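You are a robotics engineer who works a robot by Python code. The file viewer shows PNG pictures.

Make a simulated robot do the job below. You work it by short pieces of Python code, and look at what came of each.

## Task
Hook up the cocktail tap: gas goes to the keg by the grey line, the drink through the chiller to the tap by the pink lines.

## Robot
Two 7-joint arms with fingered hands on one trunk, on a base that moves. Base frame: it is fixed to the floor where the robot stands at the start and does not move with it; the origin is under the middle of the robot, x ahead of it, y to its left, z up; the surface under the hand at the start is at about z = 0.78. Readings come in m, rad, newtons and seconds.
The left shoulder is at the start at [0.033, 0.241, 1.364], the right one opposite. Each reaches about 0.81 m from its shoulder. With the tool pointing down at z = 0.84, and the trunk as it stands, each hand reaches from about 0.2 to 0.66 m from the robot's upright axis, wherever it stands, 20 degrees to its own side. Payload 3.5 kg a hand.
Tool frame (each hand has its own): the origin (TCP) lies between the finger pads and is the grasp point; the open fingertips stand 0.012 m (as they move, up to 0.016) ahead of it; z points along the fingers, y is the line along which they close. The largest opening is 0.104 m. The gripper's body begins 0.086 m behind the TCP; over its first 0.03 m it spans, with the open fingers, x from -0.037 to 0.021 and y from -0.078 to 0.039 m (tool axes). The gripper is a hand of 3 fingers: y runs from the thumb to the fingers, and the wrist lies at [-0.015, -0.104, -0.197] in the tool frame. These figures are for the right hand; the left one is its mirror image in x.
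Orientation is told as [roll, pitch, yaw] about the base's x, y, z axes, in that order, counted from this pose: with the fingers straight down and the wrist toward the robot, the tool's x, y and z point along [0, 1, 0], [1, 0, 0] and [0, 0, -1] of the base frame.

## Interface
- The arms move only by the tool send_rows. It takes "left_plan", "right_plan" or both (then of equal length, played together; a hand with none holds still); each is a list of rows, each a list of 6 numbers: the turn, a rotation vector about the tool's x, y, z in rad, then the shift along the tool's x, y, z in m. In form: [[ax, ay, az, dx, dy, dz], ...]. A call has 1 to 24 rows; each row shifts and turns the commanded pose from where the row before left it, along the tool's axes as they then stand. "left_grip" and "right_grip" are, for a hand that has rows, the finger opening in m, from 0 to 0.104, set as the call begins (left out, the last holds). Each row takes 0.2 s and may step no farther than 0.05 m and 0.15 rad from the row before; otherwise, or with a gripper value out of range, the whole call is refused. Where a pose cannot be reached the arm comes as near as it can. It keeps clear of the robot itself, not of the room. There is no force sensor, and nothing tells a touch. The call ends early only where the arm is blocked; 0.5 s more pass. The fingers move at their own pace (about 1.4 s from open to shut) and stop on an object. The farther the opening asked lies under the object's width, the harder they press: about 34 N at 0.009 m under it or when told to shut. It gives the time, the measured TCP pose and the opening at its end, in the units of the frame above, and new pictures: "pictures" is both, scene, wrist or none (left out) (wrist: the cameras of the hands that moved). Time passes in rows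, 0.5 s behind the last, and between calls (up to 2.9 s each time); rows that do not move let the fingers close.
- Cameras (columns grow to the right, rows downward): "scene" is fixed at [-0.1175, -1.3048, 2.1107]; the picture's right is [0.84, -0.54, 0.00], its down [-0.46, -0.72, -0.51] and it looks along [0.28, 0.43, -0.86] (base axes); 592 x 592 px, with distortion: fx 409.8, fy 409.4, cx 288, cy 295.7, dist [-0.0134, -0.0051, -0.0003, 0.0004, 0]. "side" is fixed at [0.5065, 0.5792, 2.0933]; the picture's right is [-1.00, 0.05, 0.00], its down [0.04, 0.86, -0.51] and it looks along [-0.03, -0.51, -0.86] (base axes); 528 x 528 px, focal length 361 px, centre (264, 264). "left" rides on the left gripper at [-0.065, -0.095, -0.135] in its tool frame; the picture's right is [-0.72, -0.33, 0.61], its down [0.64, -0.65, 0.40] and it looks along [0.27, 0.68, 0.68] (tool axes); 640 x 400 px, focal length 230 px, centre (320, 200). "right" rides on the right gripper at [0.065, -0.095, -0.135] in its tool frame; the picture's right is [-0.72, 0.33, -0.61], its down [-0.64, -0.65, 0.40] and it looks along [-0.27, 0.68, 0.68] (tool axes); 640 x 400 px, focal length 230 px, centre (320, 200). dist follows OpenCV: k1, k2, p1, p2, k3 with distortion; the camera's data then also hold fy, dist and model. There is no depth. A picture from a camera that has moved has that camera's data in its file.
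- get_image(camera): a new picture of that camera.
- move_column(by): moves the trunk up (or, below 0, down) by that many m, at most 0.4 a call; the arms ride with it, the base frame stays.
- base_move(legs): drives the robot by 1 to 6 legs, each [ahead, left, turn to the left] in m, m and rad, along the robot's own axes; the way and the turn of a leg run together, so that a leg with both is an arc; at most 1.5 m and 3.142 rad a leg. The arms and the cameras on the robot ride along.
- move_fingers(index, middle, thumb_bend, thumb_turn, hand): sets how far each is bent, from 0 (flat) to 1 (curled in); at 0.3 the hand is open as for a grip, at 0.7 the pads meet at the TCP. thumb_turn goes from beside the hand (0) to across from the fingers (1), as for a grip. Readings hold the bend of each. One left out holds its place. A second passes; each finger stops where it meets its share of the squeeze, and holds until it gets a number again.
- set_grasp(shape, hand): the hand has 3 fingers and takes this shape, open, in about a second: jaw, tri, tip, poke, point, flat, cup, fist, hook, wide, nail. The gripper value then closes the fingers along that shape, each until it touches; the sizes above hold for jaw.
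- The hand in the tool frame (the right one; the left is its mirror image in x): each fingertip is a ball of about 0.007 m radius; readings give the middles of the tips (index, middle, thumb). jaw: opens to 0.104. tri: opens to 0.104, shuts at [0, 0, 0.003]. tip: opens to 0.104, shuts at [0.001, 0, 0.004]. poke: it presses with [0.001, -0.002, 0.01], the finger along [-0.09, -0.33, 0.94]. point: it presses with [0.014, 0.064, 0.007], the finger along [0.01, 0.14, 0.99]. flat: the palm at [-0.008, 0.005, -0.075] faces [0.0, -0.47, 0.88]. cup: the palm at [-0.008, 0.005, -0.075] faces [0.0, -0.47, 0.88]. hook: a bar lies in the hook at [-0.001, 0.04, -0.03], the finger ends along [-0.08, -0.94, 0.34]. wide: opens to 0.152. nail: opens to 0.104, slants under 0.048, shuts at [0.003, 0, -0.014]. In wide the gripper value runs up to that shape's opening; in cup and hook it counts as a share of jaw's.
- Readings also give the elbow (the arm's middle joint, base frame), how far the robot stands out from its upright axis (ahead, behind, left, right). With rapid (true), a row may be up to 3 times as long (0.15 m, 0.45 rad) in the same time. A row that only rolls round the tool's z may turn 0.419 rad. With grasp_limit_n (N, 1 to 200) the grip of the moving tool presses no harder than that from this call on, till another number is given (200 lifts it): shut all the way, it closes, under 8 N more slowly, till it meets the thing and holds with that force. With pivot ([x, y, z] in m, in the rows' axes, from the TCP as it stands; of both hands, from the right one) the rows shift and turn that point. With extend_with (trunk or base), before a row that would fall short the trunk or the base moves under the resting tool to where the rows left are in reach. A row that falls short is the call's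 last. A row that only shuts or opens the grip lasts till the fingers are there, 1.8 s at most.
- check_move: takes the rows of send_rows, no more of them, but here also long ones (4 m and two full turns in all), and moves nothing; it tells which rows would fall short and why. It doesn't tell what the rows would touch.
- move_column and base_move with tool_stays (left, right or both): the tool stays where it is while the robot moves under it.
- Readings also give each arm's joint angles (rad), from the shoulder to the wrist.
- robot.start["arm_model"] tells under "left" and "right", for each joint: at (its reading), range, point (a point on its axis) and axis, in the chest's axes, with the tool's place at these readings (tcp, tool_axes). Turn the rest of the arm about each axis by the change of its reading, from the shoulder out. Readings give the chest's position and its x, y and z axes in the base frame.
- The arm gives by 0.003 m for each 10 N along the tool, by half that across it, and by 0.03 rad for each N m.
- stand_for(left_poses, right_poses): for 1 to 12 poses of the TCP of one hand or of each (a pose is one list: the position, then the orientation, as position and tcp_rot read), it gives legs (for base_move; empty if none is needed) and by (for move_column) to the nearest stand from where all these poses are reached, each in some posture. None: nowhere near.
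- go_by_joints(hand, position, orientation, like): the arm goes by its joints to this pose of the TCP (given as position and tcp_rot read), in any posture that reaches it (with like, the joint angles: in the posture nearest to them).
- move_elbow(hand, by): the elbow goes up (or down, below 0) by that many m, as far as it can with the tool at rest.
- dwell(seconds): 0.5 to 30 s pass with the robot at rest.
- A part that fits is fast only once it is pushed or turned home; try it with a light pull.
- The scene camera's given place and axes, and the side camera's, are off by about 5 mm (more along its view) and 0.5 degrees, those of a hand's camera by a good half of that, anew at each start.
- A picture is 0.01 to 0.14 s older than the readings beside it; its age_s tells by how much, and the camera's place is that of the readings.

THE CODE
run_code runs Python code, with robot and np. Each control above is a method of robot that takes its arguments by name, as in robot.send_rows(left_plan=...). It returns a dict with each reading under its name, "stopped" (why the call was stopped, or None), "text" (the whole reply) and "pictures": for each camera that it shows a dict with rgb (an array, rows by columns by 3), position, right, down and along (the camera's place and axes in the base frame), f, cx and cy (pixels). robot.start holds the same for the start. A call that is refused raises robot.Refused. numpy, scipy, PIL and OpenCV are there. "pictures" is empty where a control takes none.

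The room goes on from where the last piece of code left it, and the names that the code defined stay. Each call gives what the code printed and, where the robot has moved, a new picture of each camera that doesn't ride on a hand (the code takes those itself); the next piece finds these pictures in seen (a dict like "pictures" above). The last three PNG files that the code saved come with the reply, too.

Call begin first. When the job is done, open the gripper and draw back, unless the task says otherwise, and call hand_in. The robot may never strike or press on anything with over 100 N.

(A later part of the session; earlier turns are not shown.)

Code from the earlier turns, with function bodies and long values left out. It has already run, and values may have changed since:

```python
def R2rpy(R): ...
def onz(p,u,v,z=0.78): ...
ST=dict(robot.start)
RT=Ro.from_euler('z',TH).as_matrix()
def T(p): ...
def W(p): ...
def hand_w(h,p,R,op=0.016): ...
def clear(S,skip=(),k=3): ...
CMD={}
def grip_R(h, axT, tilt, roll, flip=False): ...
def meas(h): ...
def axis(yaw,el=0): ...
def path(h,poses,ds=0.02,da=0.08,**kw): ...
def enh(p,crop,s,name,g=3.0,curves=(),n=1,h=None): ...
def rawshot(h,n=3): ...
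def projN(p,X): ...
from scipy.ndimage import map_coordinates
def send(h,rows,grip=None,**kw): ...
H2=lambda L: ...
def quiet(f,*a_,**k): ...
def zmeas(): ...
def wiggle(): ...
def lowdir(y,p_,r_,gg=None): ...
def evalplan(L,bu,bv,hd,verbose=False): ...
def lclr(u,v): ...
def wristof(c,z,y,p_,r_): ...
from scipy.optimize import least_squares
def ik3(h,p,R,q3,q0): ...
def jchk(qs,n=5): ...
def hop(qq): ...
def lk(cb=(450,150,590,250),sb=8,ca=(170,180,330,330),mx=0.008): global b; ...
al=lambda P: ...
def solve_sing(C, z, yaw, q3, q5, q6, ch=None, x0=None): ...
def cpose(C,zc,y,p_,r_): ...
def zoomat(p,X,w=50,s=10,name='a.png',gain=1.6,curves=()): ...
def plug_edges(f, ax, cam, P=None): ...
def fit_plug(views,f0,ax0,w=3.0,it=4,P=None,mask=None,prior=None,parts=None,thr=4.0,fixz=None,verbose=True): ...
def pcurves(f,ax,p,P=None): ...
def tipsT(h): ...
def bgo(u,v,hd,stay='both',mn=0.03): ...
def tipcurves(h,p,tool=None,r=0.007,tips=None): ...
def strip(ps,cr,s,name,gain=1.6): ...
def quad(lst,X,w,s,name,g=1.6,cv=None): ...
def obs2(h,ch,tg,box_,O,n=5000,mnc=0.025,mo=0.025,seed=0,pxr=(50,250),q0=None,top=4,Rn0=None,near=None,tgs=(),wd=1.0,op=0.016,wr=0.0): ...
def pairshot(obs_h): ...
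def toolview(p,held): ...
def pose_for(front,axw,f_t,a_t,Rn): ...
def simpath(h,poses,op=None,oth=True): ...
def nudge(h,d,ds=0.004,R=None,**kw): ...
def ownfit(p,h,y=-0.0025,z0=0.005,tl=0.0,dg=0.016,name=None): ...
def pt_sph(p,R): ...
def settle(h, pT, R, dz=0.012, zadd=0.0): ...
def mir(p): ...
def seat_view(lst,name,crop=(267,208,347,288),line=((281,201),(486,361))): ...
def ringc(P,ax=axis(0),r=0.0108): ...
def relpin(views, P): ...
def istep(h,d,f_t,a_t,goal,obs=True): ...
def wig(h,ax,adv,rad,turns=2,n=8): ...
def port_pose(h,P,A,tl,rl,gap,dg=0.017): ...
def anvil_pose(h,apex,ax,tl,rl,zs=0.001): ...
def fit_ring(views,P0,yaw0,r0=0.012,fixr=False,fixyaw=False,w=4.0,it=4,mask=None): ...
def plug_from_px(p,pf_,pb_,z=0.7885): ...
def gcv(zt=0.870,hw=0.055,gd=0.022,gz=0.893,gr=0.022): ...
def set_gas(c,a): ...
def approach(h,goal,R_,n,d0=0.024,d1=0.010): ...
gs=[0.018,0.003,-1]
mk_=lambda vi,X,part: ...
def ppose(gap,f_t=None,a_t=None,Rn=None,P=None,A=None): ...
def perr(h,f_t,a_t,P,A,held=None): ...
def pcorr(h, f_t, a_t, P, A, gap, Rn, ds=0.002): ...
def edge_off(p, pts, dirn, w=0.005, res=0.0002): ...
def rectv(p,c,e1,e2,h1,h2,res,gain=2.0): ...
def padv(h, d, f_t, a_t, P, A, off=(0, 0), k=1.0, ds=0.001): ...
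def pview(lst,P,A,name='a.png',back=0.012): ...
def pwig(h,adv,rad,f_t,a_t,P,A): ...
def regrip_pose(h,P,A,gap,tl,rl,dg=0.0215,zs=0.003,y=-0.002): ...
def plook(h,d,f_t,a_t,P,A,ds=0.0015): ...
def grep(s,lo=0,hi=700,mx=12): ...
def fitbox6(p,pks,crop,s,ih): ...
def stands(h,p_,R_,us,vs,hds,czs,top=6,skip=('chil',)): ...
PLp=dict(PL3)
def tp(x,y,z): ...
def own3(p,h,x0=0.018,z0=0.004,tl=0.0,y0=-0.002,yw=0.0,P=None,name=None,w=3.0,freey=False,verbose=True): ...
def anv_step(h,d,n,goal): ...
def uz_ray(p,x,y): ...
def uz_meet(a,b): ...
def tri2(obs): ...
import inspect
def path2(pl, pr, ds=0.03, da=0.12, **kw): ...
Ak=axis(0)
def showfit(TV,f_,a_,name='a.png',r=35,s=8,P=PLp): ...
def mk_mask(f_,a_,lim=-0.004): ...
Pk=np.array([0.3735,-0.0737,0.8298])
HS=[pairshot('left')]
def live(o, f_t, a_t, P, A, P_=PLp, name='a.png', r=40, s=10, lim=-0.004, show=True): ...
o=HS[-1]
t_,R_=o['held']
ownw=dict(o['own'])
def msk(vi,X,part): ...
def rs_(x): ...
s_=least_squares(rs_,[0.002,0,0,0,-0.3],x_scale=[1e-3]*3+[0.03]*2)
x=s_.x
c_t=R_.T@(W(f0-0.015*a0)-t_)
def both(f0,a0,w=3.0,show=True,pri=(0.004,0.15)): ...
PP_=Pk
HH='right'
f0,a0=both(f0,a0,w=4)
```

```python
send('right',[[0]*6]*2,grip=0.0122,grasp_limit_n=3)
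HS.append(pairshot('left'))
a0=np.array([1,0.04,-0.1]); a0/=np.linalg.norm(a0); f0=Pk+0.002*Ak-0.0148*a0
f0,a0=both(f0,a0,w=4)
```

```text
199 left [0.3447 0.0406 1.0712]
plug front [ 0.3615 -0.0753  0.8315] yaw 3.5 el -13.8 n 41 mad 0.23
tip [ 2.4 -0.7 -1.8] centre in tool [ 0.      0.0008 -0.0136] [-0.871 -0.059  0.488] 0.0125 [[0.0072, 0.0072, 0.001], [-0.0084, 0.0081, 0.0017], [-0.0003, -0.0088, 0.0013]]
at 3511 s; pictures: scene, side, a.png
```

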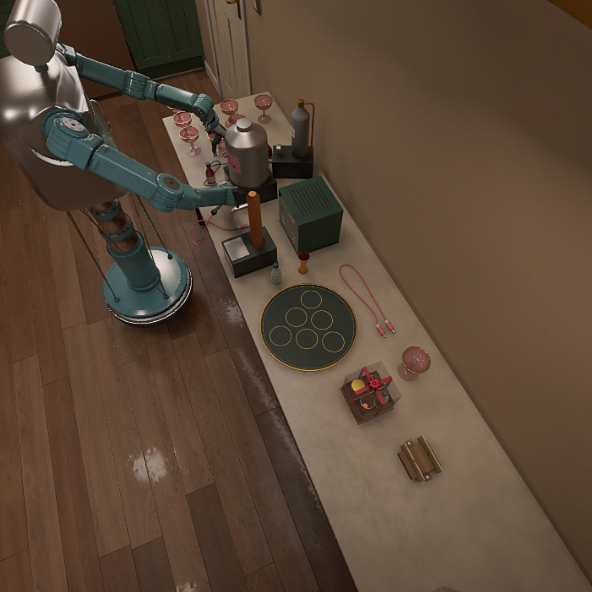

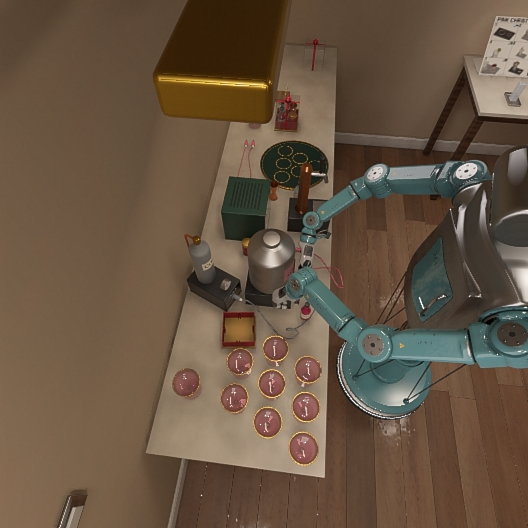

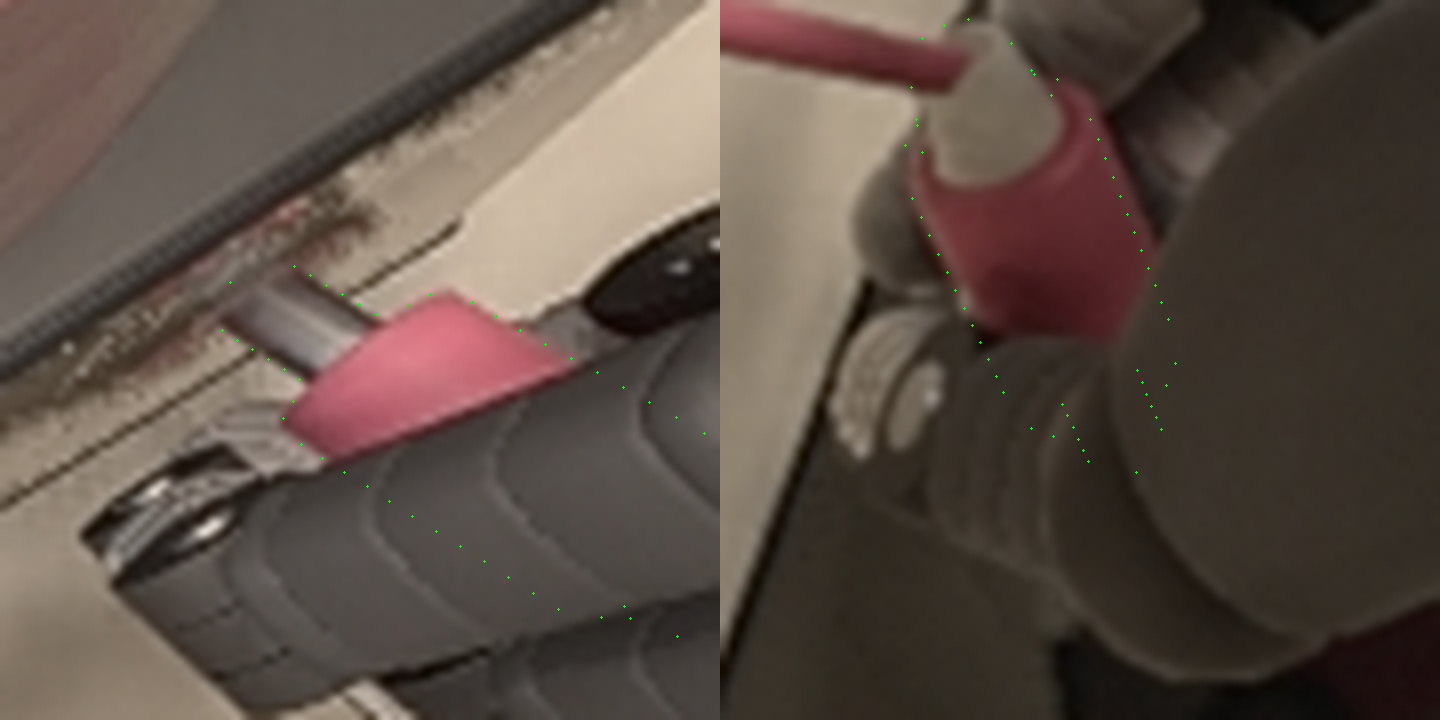

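```python
send('right',[[0]*6]*3,grip=0.0,grasp_limit_n=8)
HS.append(pairshot('left')); f0,a0=both(f0,a0,w=3,show=False)
t_,R_=HS[-1]['held']; fP=R_.T@(W(f0)-t_); aP=R_.T@W(a0)
pg,Rg=pose_for(Pk+(0.0022-0.0148)*Ak,Ak,fP,aP,R_); print(pg-T(t_),np.degrees(R2rpy(RT.T@Rg)),clear(hand_w('right',W(pg),Rg,0.008),k=3))
print(simpath('right',[(pg,Rg)],op=0.008))
```

```text
200 left [0.3447 0.0406 1.0712]
plug front [ 0.3599 -0.0782  0.8264] yaw -0.7 el -23.0 n 39 mad 0.23
tip [-0.  -4.7 -9.2] centre in tool [ 0.0019 -0.0016 -0.0114] [-0.782 -0.157  0.603] 0.0061 [[0.0077, 0.0052, 0.0024], [-0.0091, 0.0095, 0.0039], [-0.0004, -0.0085, 0.0022]]
[0.0033 0.0045 0.0001] [-39.1275  -9.457   99.1446] [(0.0036, 'kegb'), (0.0144, 'keg'), (0.03, 'table')]
sim right ikerr 0.0000 [(0.0036, 'h:kegb'), (0.0144, 'h:keg'), (0.0291, 'h:table'), (0.0723, 'a:kegb')] other 0.134 q [ 0.68  0.68 -1.26  1.18 -0.68  0.46  0.59]
(np.float64(3.4982134792076994e-05), 0.0036, 0.13392177327795576)
at 3513 s; pictures: scene, side
```

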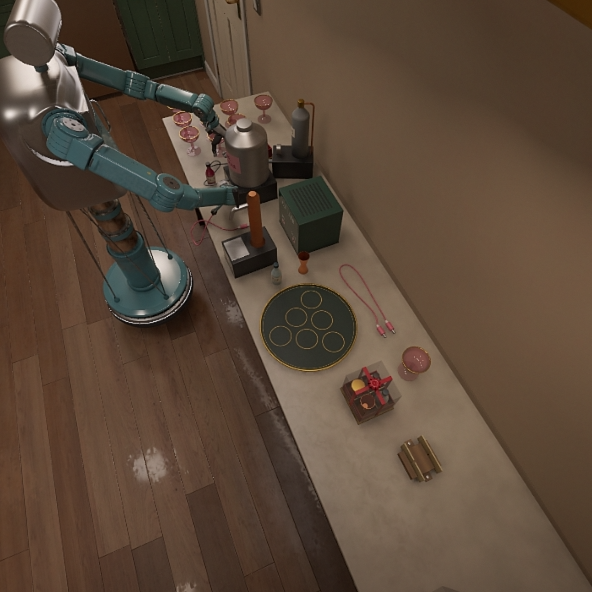

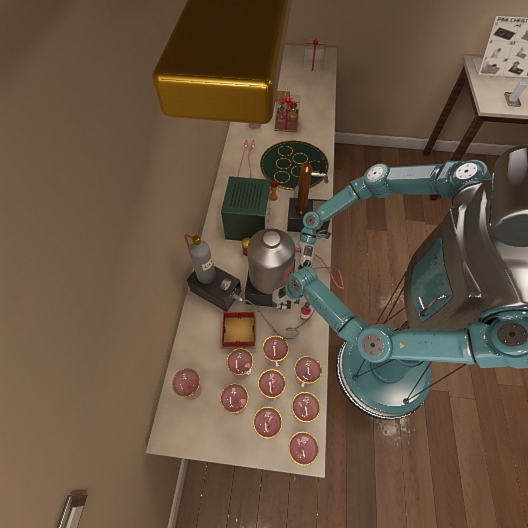

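```python
showfit([HS[-1],HS[-1]['own']],f0,a0,r=45)
```

```text
at 3513 s; pictures: a.png
```

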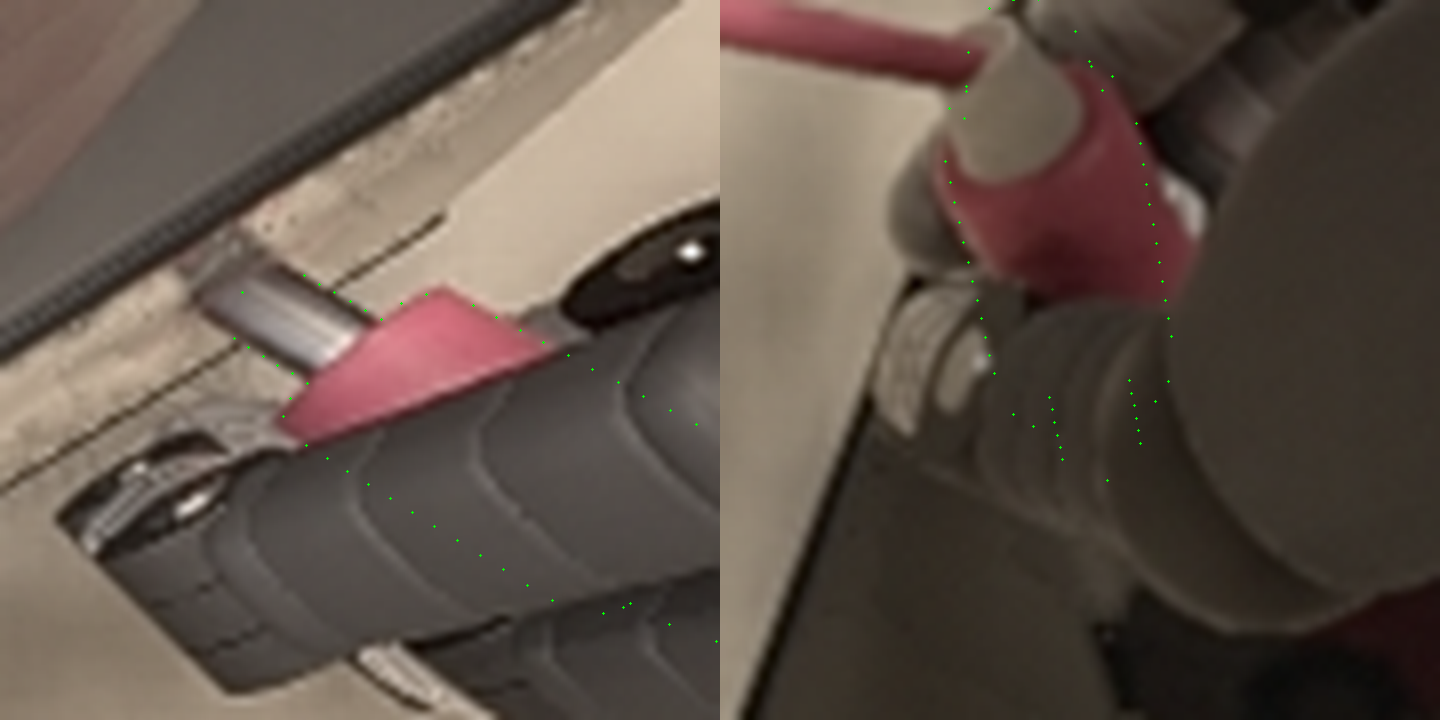

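```python
from scipy.ndimage import gaussian_filter
from scipy.optimize import differential_evolution
def escore_views(views):
    out=[]
    for p in views:
        im=255*(p['rgb'].astype(float)/255)**0.7; im=np.stack([gaussian_filter(im[...,c],0.6) for c in range(3)],2); out.append(im)
    return out
def search_plug(views,P,A,dep=(0.0,0.006),off=0.002,yw=(-15,15),el=(-25,10),seed=0,lim0=-0.005,lim1=-0.016):
    ims=escore_views(views); m=np.array([-A[1],A[0],0]); Z=np.array([0,0,1.])
    def mk(x):
        a=A+np.tan(np.radians(x[3]))*m+np.tan(np.radians(x[4]))*Z; a/=np.linalg.norm(a); return P+x[0]*A+x[1]*m+x[2]*Z-0.0148*a,a
    def sc(x):
        f,a=mk(x); tot=0
        for vi,p in enumerate(views):
            E=plug_edges(f,a,p,PLp)
            if vi==0: E=[e for e in E if e[2] in('front',) or (e[2]=='bar' and (e[0]-f)@a>lim0) or (e[2]=='pin' and (e[0]-f)@a<0.009)]
            else: E=[e for e in E if e[2] in('boot','end','rear') or (e[2]=='bar' and (e[0]-f)@a<lim1)]
            X=np.array([e[0] for e in E])@RT.T; D=np.array([e[1] for e in E])@RT.T
            q,_=projN(p,X); q2,_=projN(p,X+D*0.0005); N=q2-q; N/=np.linalg.norm(N,axis=1)[:,None]
            g_=np.stack([map_coordinates(ims[vi][...,c],(q+0.7*N)[:,::-1].T,order=1)-map_coordinates(ims[vi][...,c],(q-0.7*N)[:,::-1].T,order=1) for c in range(3)],1)
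            tot+=np.mean(np.minimum(np.linalg.norm(g_,axis=1),35))
        return -tot
    r=differential_evolution(sc,[dep,(-off,off),(-off,off),yw,el],seed=seed,maxiter=35,popsize=14,tol=1e-3,polish=False)
    print('depth %.1f left %.1f up %.1f yaw %.1f el %.1f score %.1f'%(*(r.x[:3]*1000),r.x[3],r.x[4],-r.fun)); return mk(r.x)
import time; t0_=time.time()
print(np.allclose(np.array([1,2,3.])@RT.T,W(np.array([1,2,3.]))))
for sd in (0,1): f0,a0=search_plug([HS[-1],HS[-1]['own']],Pk,Ak,seed=sd)
print(time.time()-t0_); showfit([HS[-1],HS[-1]['own']],f0,a0,r=45)
```

```text
True
depth 1.9 left 0.2 up -0.8 yaw 7.9 el -10.1 score 53.2
depth 2.5 left 1.4 up 1.9 yaw 8.4 el -6.4 score 52.5
22.56835913658142
at 3513 s; pictures: a.png
```

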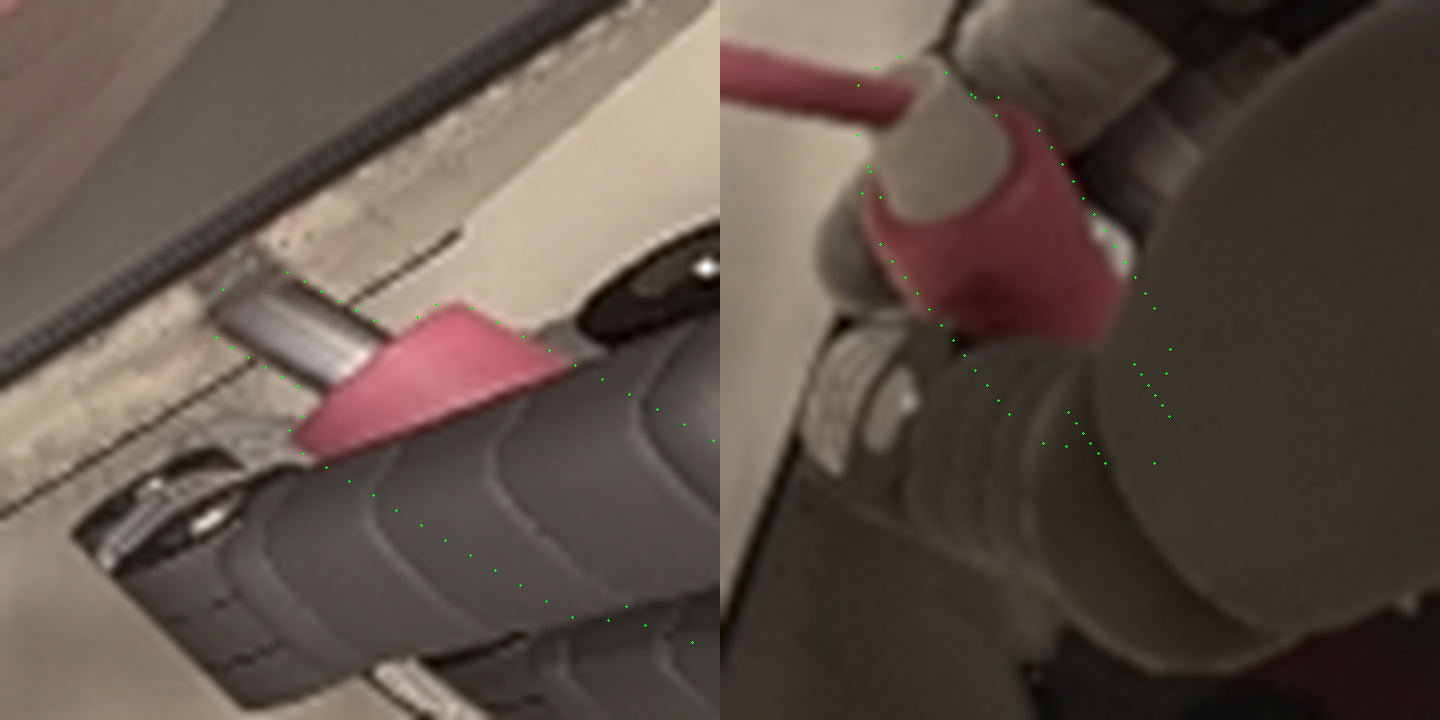

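```python
a0=Ak+np.tan(np.radians(8))*np.array([0,1.,0])+np.tan(np.radians(-9))*np.array([0,0,1.]); a0/=np.linalg.norm(a0); f0=Pk+0.002*Ak+[0,0.0004,-0.0003]-0.0148*a0
t_,R_=HS[-1]['held']; fP=R_.T@(W(f0)-t_); aP=R_.T@W(a0); print(fP,aP,fP-0.015*aP)
pg,Rg=pose_for(Pk-0.012*Ak,Ak,fP,aP,R_); print(pg-T(t_),np.degrees(R2rpy(RT.T@Rg)),clear(hand_w('right',W(pg),Rg,0.008),k=3))
Rc=Rg@R_.T@CMD['right'][1]
path('right',[(T(CMD['right'][0])+pg-T(t_),Rc)],ds=0.0012,da=0.04)
HS.append(pairshot('left')); perr('right',fP,aP,Pk,Ak,HS[-1]['held']); print(ST['right_opening'],ST['right_fingertips'])
f0,a0=search_plug([HS[-1],HS[-1]['own']],Pk,Ak,off=0.001,el=(-15,12)); showfit([HS[-1],HS[-1]['own']],f0,a0,r=45)
```

```text
[-0.0124 -0.0001 -0.0064] [-0.9026  0.0335  0.4292] [ 0.0011 -0.0006 -0.0129]
[ 0.0023  0.0029 -0.0035] [-25.027  -11.974   88.0347] [(0.0017, 'kegb'), (0.0126, 'keg'), (0.0255, 'table')]
right T [ 0.3527 -0.072   0.8202] err mm [-0.5 -2.1  0.9] rot [1. 1. 1.] q [0.824, 0.688, -1.45, 1.164, -0.672, 0.419, 0.965]
201 left [0.3448 0.0406 1.0712]
  tip: along 2.6 left -0.9 up 0.7 | yaw 0.2 el -0.3
0.0032 [[0.0083, 0.0031, 0.0032], [-0.0088, 0.0062, 0.0035], [0.0009, -0.0068, 0.0025]]
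depth 2.1 left 0.9 up 0.5 yaw 5.1 el -11.2 score 53.6
at 3515 s; pictures: scene, side, a.png
```

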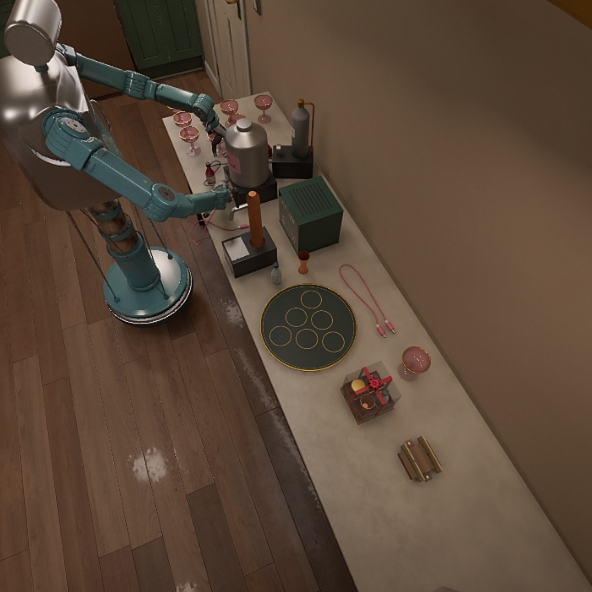

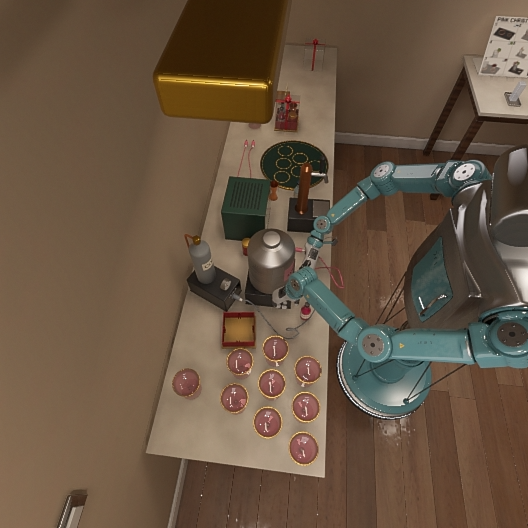

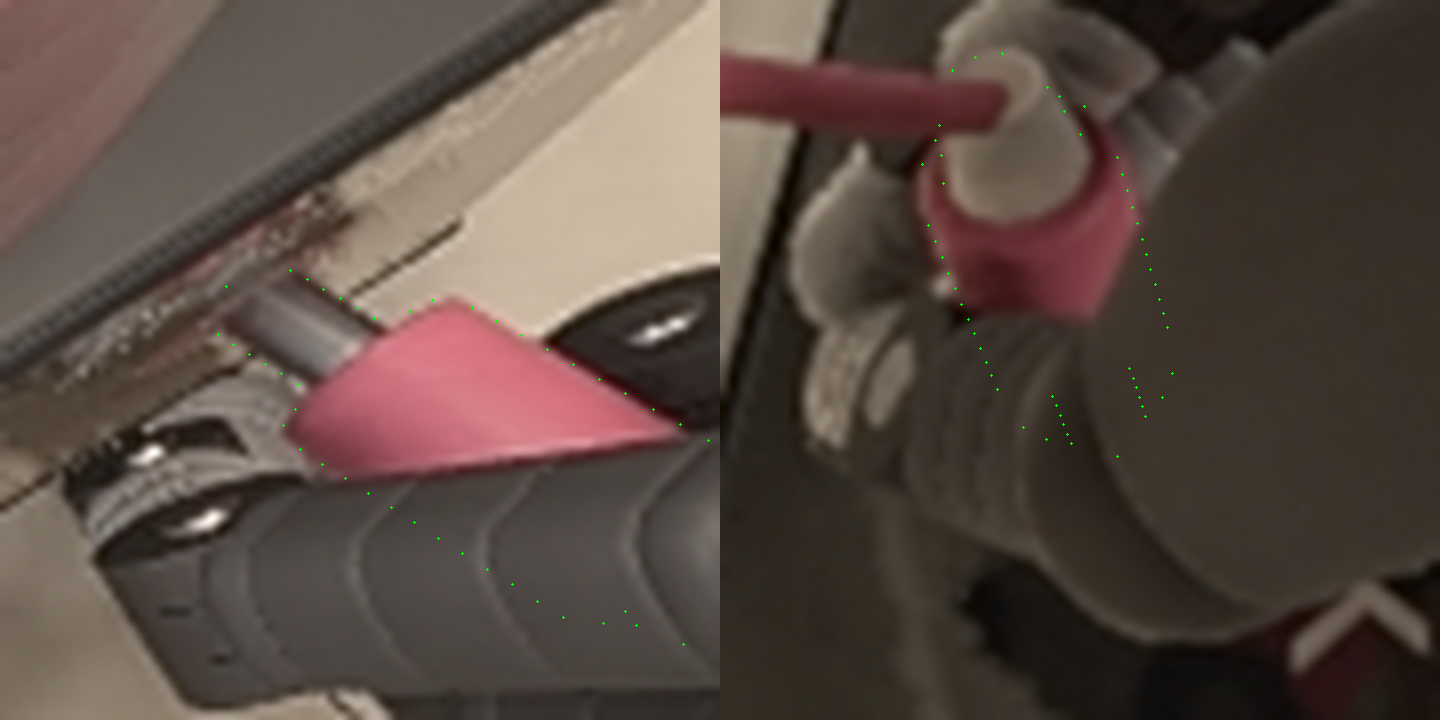

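```python
Rl=grip_R('right',Ak,25,2); pl=np.array([0.315,-0.085,0.7945])
print(clear(hand_w('right',W(pl),Rl,0.028),k=4)); tp=np.array(ST['right_fingertips']); print((pl+ (Rl@tp.T).T@RT)[:,2])
E,c,po=simpath('right',[((0.32,-0.075,0.82),CMD['right'][1]),((0.315,-0.085,0.812),Rl),(pl,Rl)],op=0.008)
assert E<0.002
nudge('right',[-0.008,0,0.0],ds=0.004,grip=0.0,grasp_limit_n=4)
path('right',[((0.32,-0.075,0.82),CMD['right'][1]),((0.315,-0.085,0.806),Rl)],ds=0.01,da=0.06)
t,Rm=meas('right'); e=T(t)-[0.315,-0.085,0.806]; print(e,ST['right_opening'],ST['right_fingertips'])
path('right',[(pl-e+[0,0,-0.002],Rl)],ds=0.004)
o=pairshot('left'); enh(o,(440,100,640,300),4,'a.png',g=1.3); enh(o['own'],(240,160,400,320),5,'b.png',g=1.6)
```

```text
[(0.0019, 'table'), (0.0249, 'apron'), (0.0401, 'kegb'), (0.0506, 'plugB')]
[0.7882 0.7953 0.7916]
sim right ikerr 0.0000 [(0.0185, 'h:kegb'), (0.0264, 'h:table'), (0.0296, 'h:keg'), (0.0855, 'a:kegb')] other 0.138 q [ 0.78  0.78 -1.47  1.33 -0.69  0.33  0.97]
sim right ikerr 0.0001 [(0.0191, 'h:table'), (0.0374, 'h:kegb'), (0.0421, 'h:apron'), (0.088, 'a:spout')] other 0.147 q [ 1.06  0.76 -1.89  1.4  -0.78  0.14  1.19]
sim right ikerr 0.0000 [(0.0016, 'h:table'), (0.0246, 'h:apron'), (0.0401, 'h:kegb'), (0.0901, 'a:kegb')] other 0.153 q [ 0.97  0.73 -1.8   1.33 -0.77  0.18  1.13]
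right T [ 0.3454 -0.0706  0.8191] err mm [ 0.2 -0.7 -0.2] rot [2. 4. 5.] q [0.815, 0.707, -1.459, 1.206, -0.675, 0.396, 0.97]
right T [ 0.3147 -0.0859  0.8057] err mm [-0.3 -0.9 -0.3] rot [-2.  2.  1.] q [1.028, 0.754, -1.852, 1.382, -0.817, 0.161, 1.215]
[-0.     -0.0009  0.0001] 0.0016 [[0.0079, 0.003, 0.0032], [-0.0093, 0.0047, 0.0028], [-0.0001, -0.0068, 0.0019]]
right T [ 0.3153 -0.0849  0.7954] err mm [ 0.3 -0.8  3. ] rot [ 1.  5. -1.] q [0.969, 0.728, -1.789, 1.323, -0.806, 0.188, 1.168]
202 left [0.3443 0.0408 1.0714]
at 3520 s; pictures: scene, side, a.png, b.png
```

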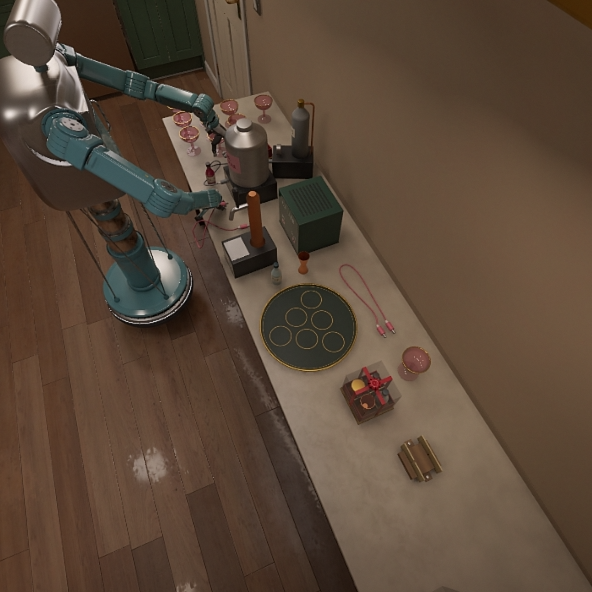

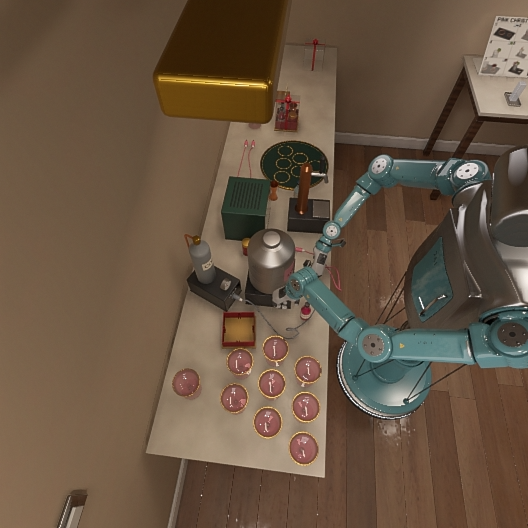

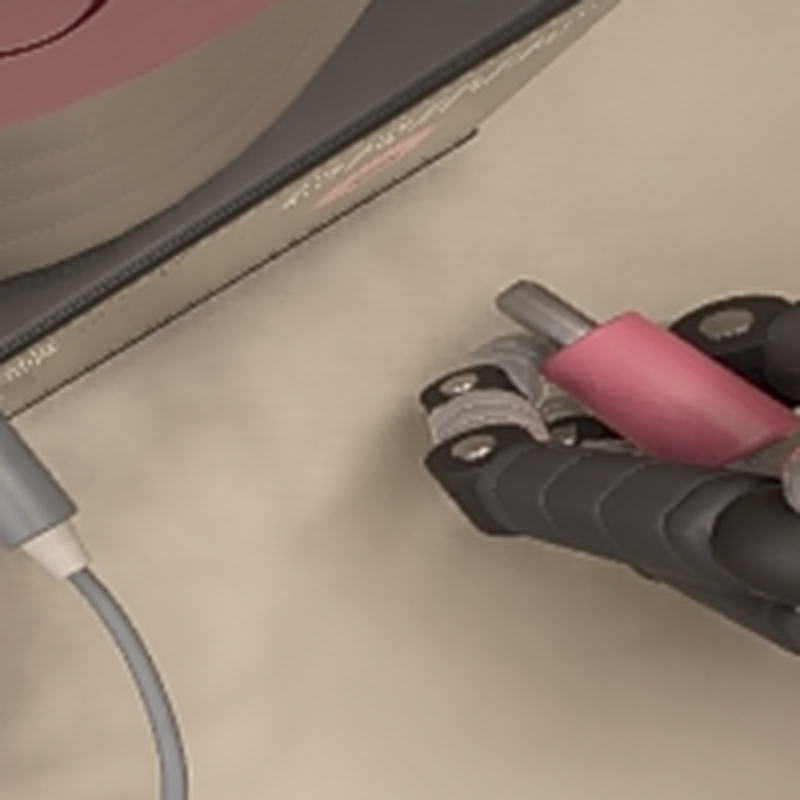

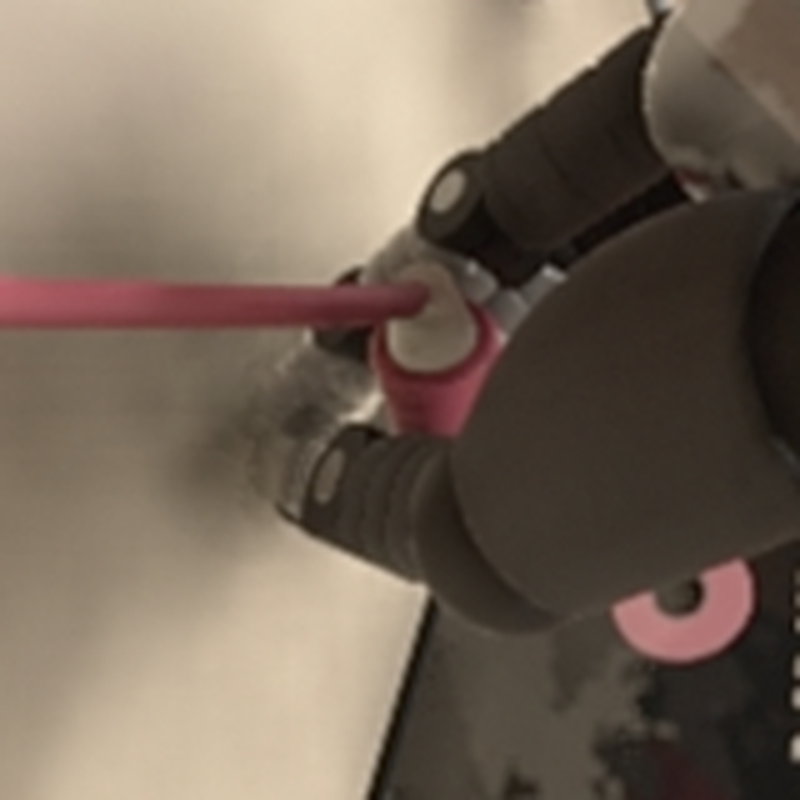

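```python
nudge('right',[0,0,0.003],ds=0.003)
send('right',[[0]*6]*2,grip=0.014,grasp_limit_n=3); send('right',[[0]*6]*2,grip=0.020); print(ST['right_opening'],ST['right_fingertips'])
send('right',[[0]*6]*2,grip=0.028); print(ST['right_opening'],ST['right_fingertips'])
o=pairshot('left'); enh(o,(440,100,640,300),4,'a.png',g=1.3); enh(o['own'],(220,160,380,320),5,'b.png',g=1.6)
```

```text
right T [ 0.3157 -0.0848  0.7956] err mm [ 0.7 -0.7  0.2] rot [-1.  5. -2.] q [0.974, 0.731, -1.796, 1.328, -0.808, 0.185, 1.171]
0.0191 [[0.0087, 0.0169, 0.004], [-0.01, 0.0167, 0.0044], [-0.0003, -0.0178, 0.0029]]
0.026 [[0.0084, 0.0214, 0.0037], [-0.0092, 0.0209, 0.0041], [0.0001, -0.022, 0.0035]]
203 left [0.3446 0.0407 1.0713]
at 3524 s; pictures: scene, side, a.png, b.png
```

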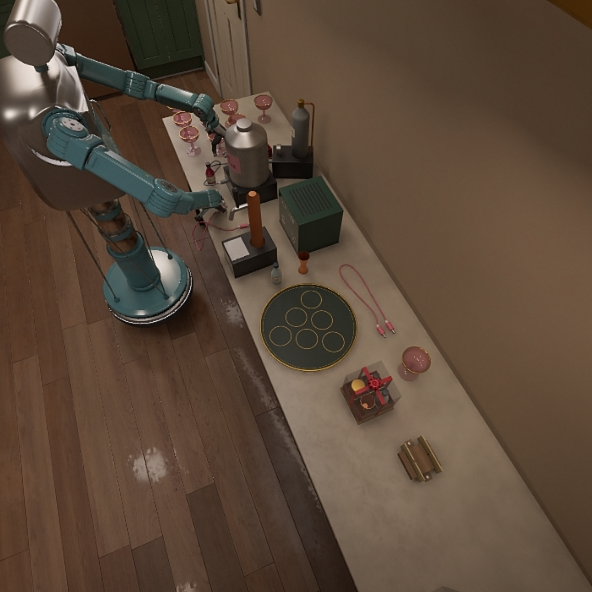

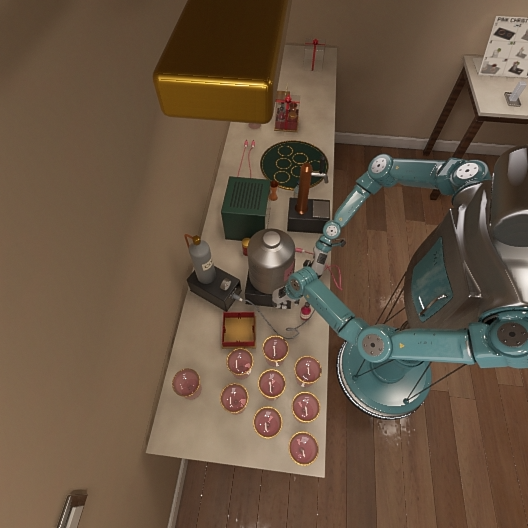

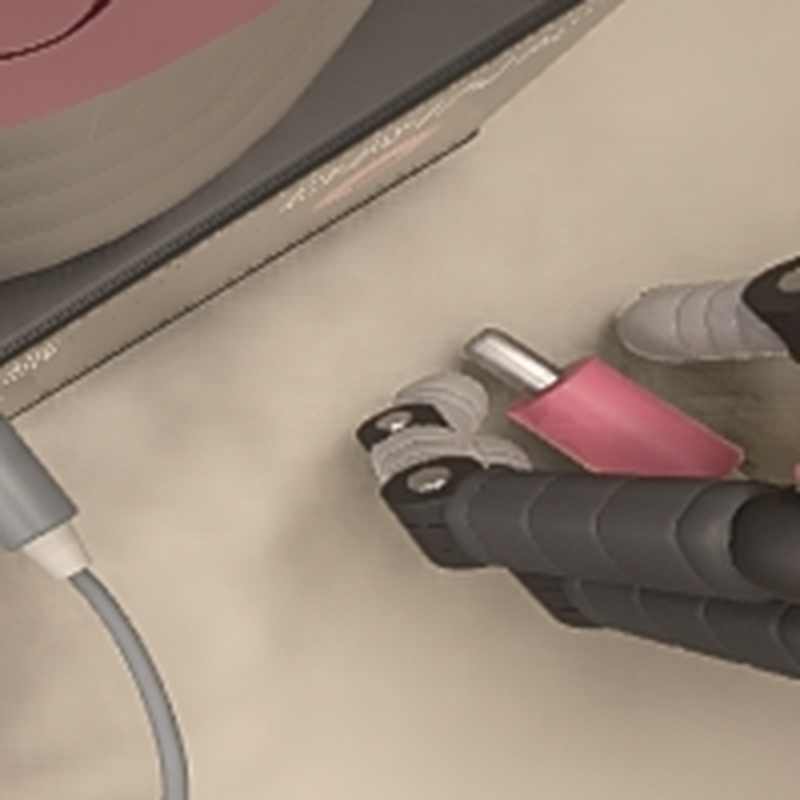

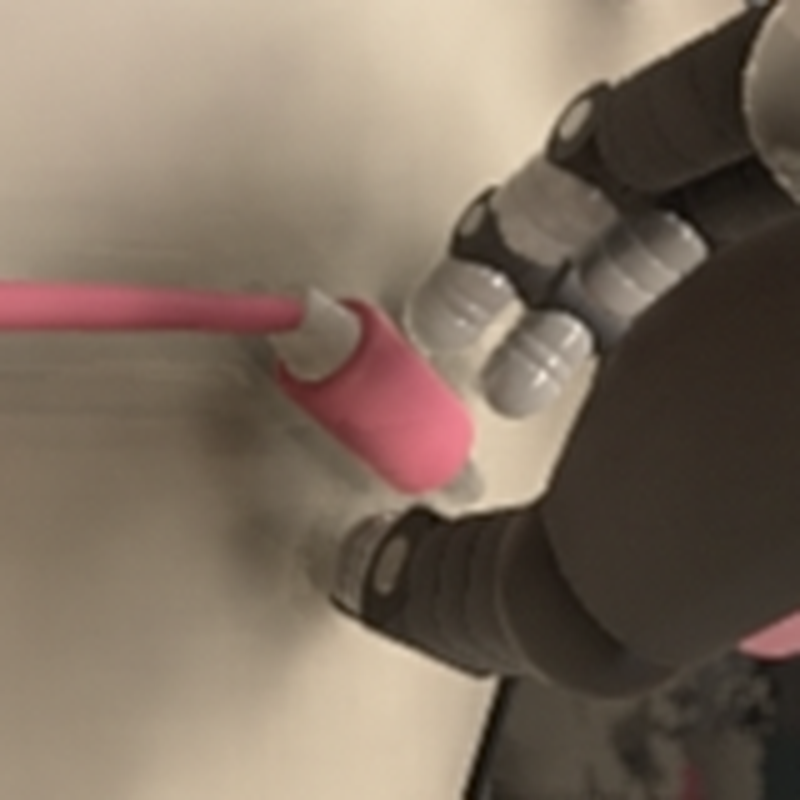

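```python
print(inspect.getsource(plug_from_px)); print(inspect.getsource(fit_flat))
f_L=T(onz(o,440+553/4,100+385/4,0.7885)); t_L=T(onz(o,440+472/4,100+338/4,0.7885)); print(f_L,t_L)
r_R=T(onz(o['own'],220+318/5,160+345/5,0.7885)); print(r_R)
a0=(t_L-r_R); a0[2]=0; a0/=np.linalg.norm(a0)
f0,a0=fit_plug([o,o['own']],f_L,a0,P=PLp,fixz=0.7885,w=3,mask=lambda vi,X,part:(vi==0 and (X-f_L)@a0<-0.012) or (vi==1 and part in('pin','tip')))
showfit([o,o['own']],f0,a0,r=45)
```

```text
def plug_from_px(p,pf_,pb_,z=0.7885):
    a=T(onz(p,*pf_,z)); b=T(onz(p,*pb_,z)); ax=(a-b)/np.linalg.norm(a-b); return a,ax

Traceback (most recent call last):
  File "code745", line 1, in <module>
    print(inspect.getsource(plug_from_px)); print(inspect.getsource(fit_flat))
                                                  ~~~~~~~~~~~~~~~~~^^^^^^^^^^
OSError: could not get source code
at 3524 s; pictures: none, as the robot has not moved
```

```python
f_L=T(onz(o,440+553/4,100+385/4,0.7885)); t_L=T(onz(o,440+472/4,100+338/4,0.7885)); print(f_L,t_L)
r_R=T(onz(o['own'],220+318/5,160+345/5,0.7885)); print(r_R)
a0=(t_L-r_R); a0[2]=0; a0/=np.linalg.norm(a0)
f0,a0=fit_plug([o,o['own']],f_L,a0,P=PLp,fixz=0.7885,w=3,mask=lambda vi,X,part:(vi==0 and (X-f_L)@a0<-0.012) or (vi==1 and part in('pin','tip')))
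showfit([o,o['own']],f0,a0,r=45)
```

```text
[ 0.3169 -0.0851  0.7885] [ 0.3334 -0.081   0.7885]
[ 0.2889 -0.0897  0.7885]
plug front [ 0.3164 -0.084   0.7897] yaw 10.4 el 2.4 n 64 mad 0.20
at 3524 s; pictures: a.png
```

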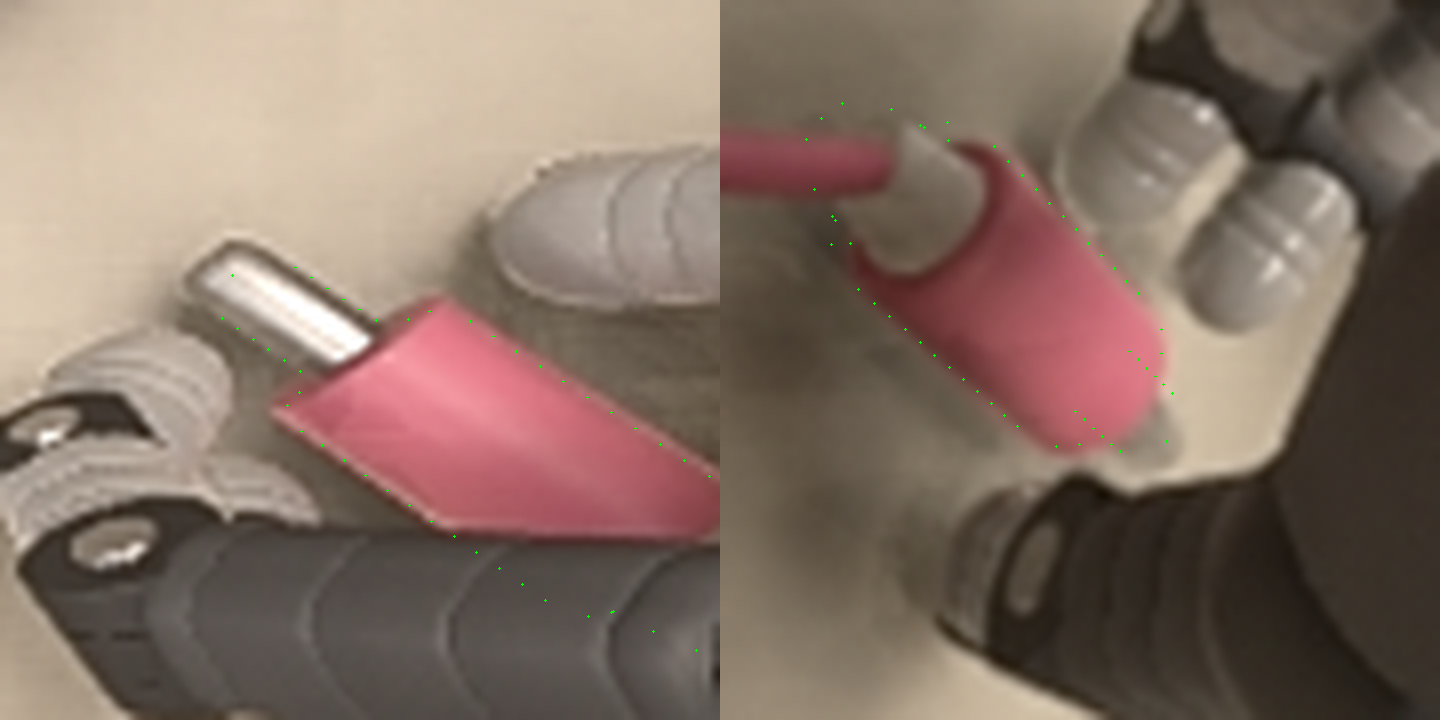

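```python
def pick_plug(h,front,yaw,dg=0.018,roll=0,tilt=0,z=0.7928,pre=True):
    a=axis(yaw); R_=grip_R(h,a,tilt,roll); pk=np.array(front)-dg*a-T(R_@[0,-0.0015,0]); pk[2]=z
    E,c,po=simpath(h,[(pk+[0,0,0.024],R_)],op=0.028); print('at pick',clear(hand_w(h,W(pk),R_,0.028),k=4))
    assert E<0.002 and po>0.015
    settle(h,pk,R_); nudge(h,[0,0,-0.001],ds=0.001)
    return pk,R_
nudge('right',[0,0,0.015],ds=0.008)
pk,Rp=pick_plug('right',(0.3165,-0.0845,0.7885),10.5)
k=rawshot('right',3); gs[:]=[0.018,0.004,0]; own3(k,'right',*gs,P=PLp,name='a.png',freey=True); print(ST['right_fingertips'])
```

```text
right T [ 0.317  -0.0844  0.8116] err mm [ 2.  -0.3  1.2] rot [-2.  4.  2.] q [1.058, 0.754, -1.88, 1.396, -0.812, 0.154, 1.232]
sim right ikerr 0.0000 [(0.021, 'h:table'), (0.044, 'h:apron'), (0.0455, 'h:kegb'), (0.052, 'h:plugB')] other 0.144 q [ 1.18  0.55 -1.96  1.02 -0.71  0.79  1.35]
at pick [(0.0014, 'table'), (0.0244, 'apron'), (0.0409, 'kegb'), (0.0523, 'plugB')]
right T [ 0.3003 -0.0868  0.805 ] err mm [ 1.8 -0.5  0.2] rot [2. 0. 1.] q [1.155, 0.515, -1.953, 0.955, -0.688, 0.805, 1.307]
 e [ 1.7 -0.4 -0.1] [1. 1. 0.]
right T [ 0.2982 -0.0854  0.7948] err mm [1.4 0.5 1.9] rot [ 3. -1.  1.] q [1.122, 0.49, -1.941, 0.902, -0.679, 0.812, 1.278]
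 at [-0.3  0.5  1.6] z 0.7943970563813519
right T [ 0.2997 -0.0861  0.7949] err mm [ 2.9 -0.2  3. ] rot [ 2. -1.  1.] q [1.122, 0.489, -1.937, 0.895, -0.677, 0.815, 1.274]
right dg 0.0185 z 0.0039 tilt 0.5 y -0.0033 n 26 mad 0.31
[[0.0084, 0.0214, 0.0037], [-0.0092, 0.0209, 0.0041], [0.0001, -0.022, 0.0035]]
at 3530 s; pictures: scene, side, a.png
```

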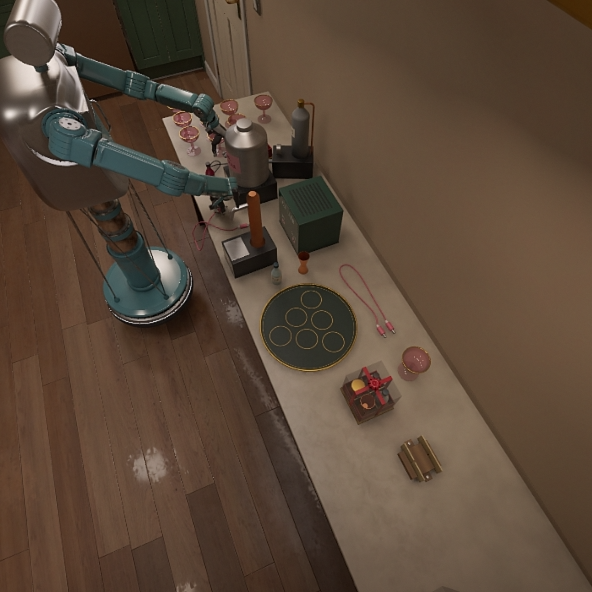

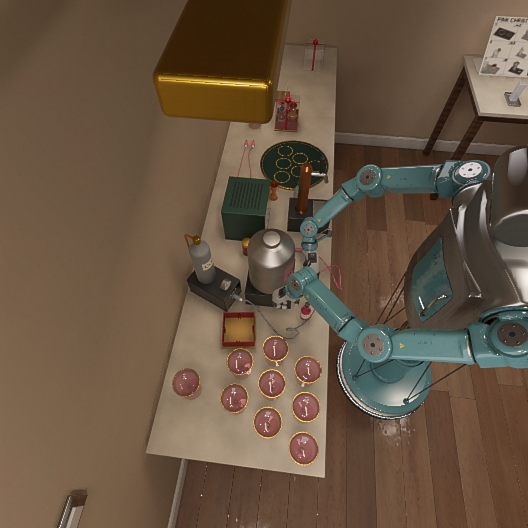

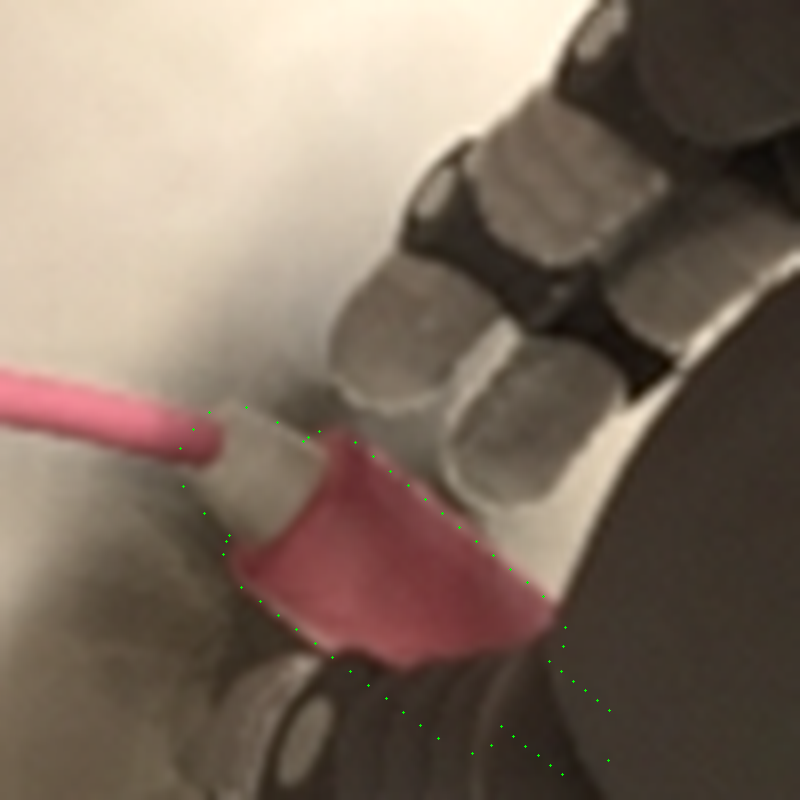

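```python
nudge('right',[0,0,0.001],ds=0.001)
send('right',[[0]*6]*12,grip=0.0,grasp_limit_n=3); k=rawshot('right',3); own3(k,'right',*gs,P=PLp); print(ST['right_opening'],ST['right_fingertips'])
nudge('right',[0,0,0.02],ds=0.007); k=rawshot('right',3); own3(k,'right',*gs,P=PLp,name='a.png'); print(ST['right_opening'],ST['right_fingertips'])
pAn,RAn,nA=anvil_pose('right',(0.374,-0.093,0.875),axis(-90),8,45,zs=0.001)
print(simpath('right',[((0.29,-0.087,0.90),CMD['right'][1]),((0.30,-0.09,0.92),RAn),(pAn+0.03*nA,RAn),(pAn,RAn)],op=0.016))
```

```text
right T [ 0.2984 -0.0853  0.7942] err mm [1.5 0.6 1.3] rot [ 2. -1.  1.] q [1.122, 0.49, -1.939, 0.904, -0.679, 0.81, 1.278]
right dg 0.0195 z 0.0038 tilt 2.4 y -0.0020 n 24 mad 0.34
0.0115 [[0.0092, 0.0144, 0.0037], [-0.0088, 0.014, 0.004], [-0.001, -0.0148, 0.004]]
right T [ 0.2972 -0.0865  0.8145] err mm [ 0.3 -0.6  1.6] rot [ 2. -1.  1.] q [1.183, 0.546, -1.969, 1.028, -0.705, 0.78, 1.346]
right dg 0.0197 z 0.0030 tilt -2.4 y -0.0020 n 24 mad 0.43
0.0128 [[0.0092, 0.0144, 0.0037], [-0.0088, 0.014, 0.004], [0.0001, -0.0151, 0.0032]]
sim right ikerr 0.0000 [(0.0576, 'a:spout'), (0.0586, 'h:keg'), (0.0625, 'h:kegb'), (0.0631, 'a:keg')] other 0.096 q [ 1.43  0.7  -2.06  1.39 -0.78  0.74  1.57]
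sim right ikerr 0.0000 [(0.0561, 'a:spout'), (0.0635, 'h:keg'), (0.0651, 'h:kegb'), (0.0864, 'a:keg')] other 0.100 q [ 0.81  0.68 -1.88  1.86 -0.79 -1.6   1.95]
sim right ikerr 0.0000 [(0.0246, 'h:keg'), (0.0308, 'h:kegb'), (0.0576, 'h:kegn'), (0.1387, 'a:spout')] other 0.112 q [ 0.84  0.62 -1.85  1.68 -0.74 -1.47  2.01]
sim right ikerr 0.0000 [(0.006, 'h:kegb'), (0.0068, 'h:keg'), (0.0398, 'h:kegn'), (0.1172, 'a:table')] other 0.117 q [ 0.84  0.57 -1.84  1.53 -0.73 -1.4   2.08]
(np.float64(3.34964537261442e-05), 0.006, 0.09642719389356408)
at 3534 s; pictures: scene, side, a.png
```

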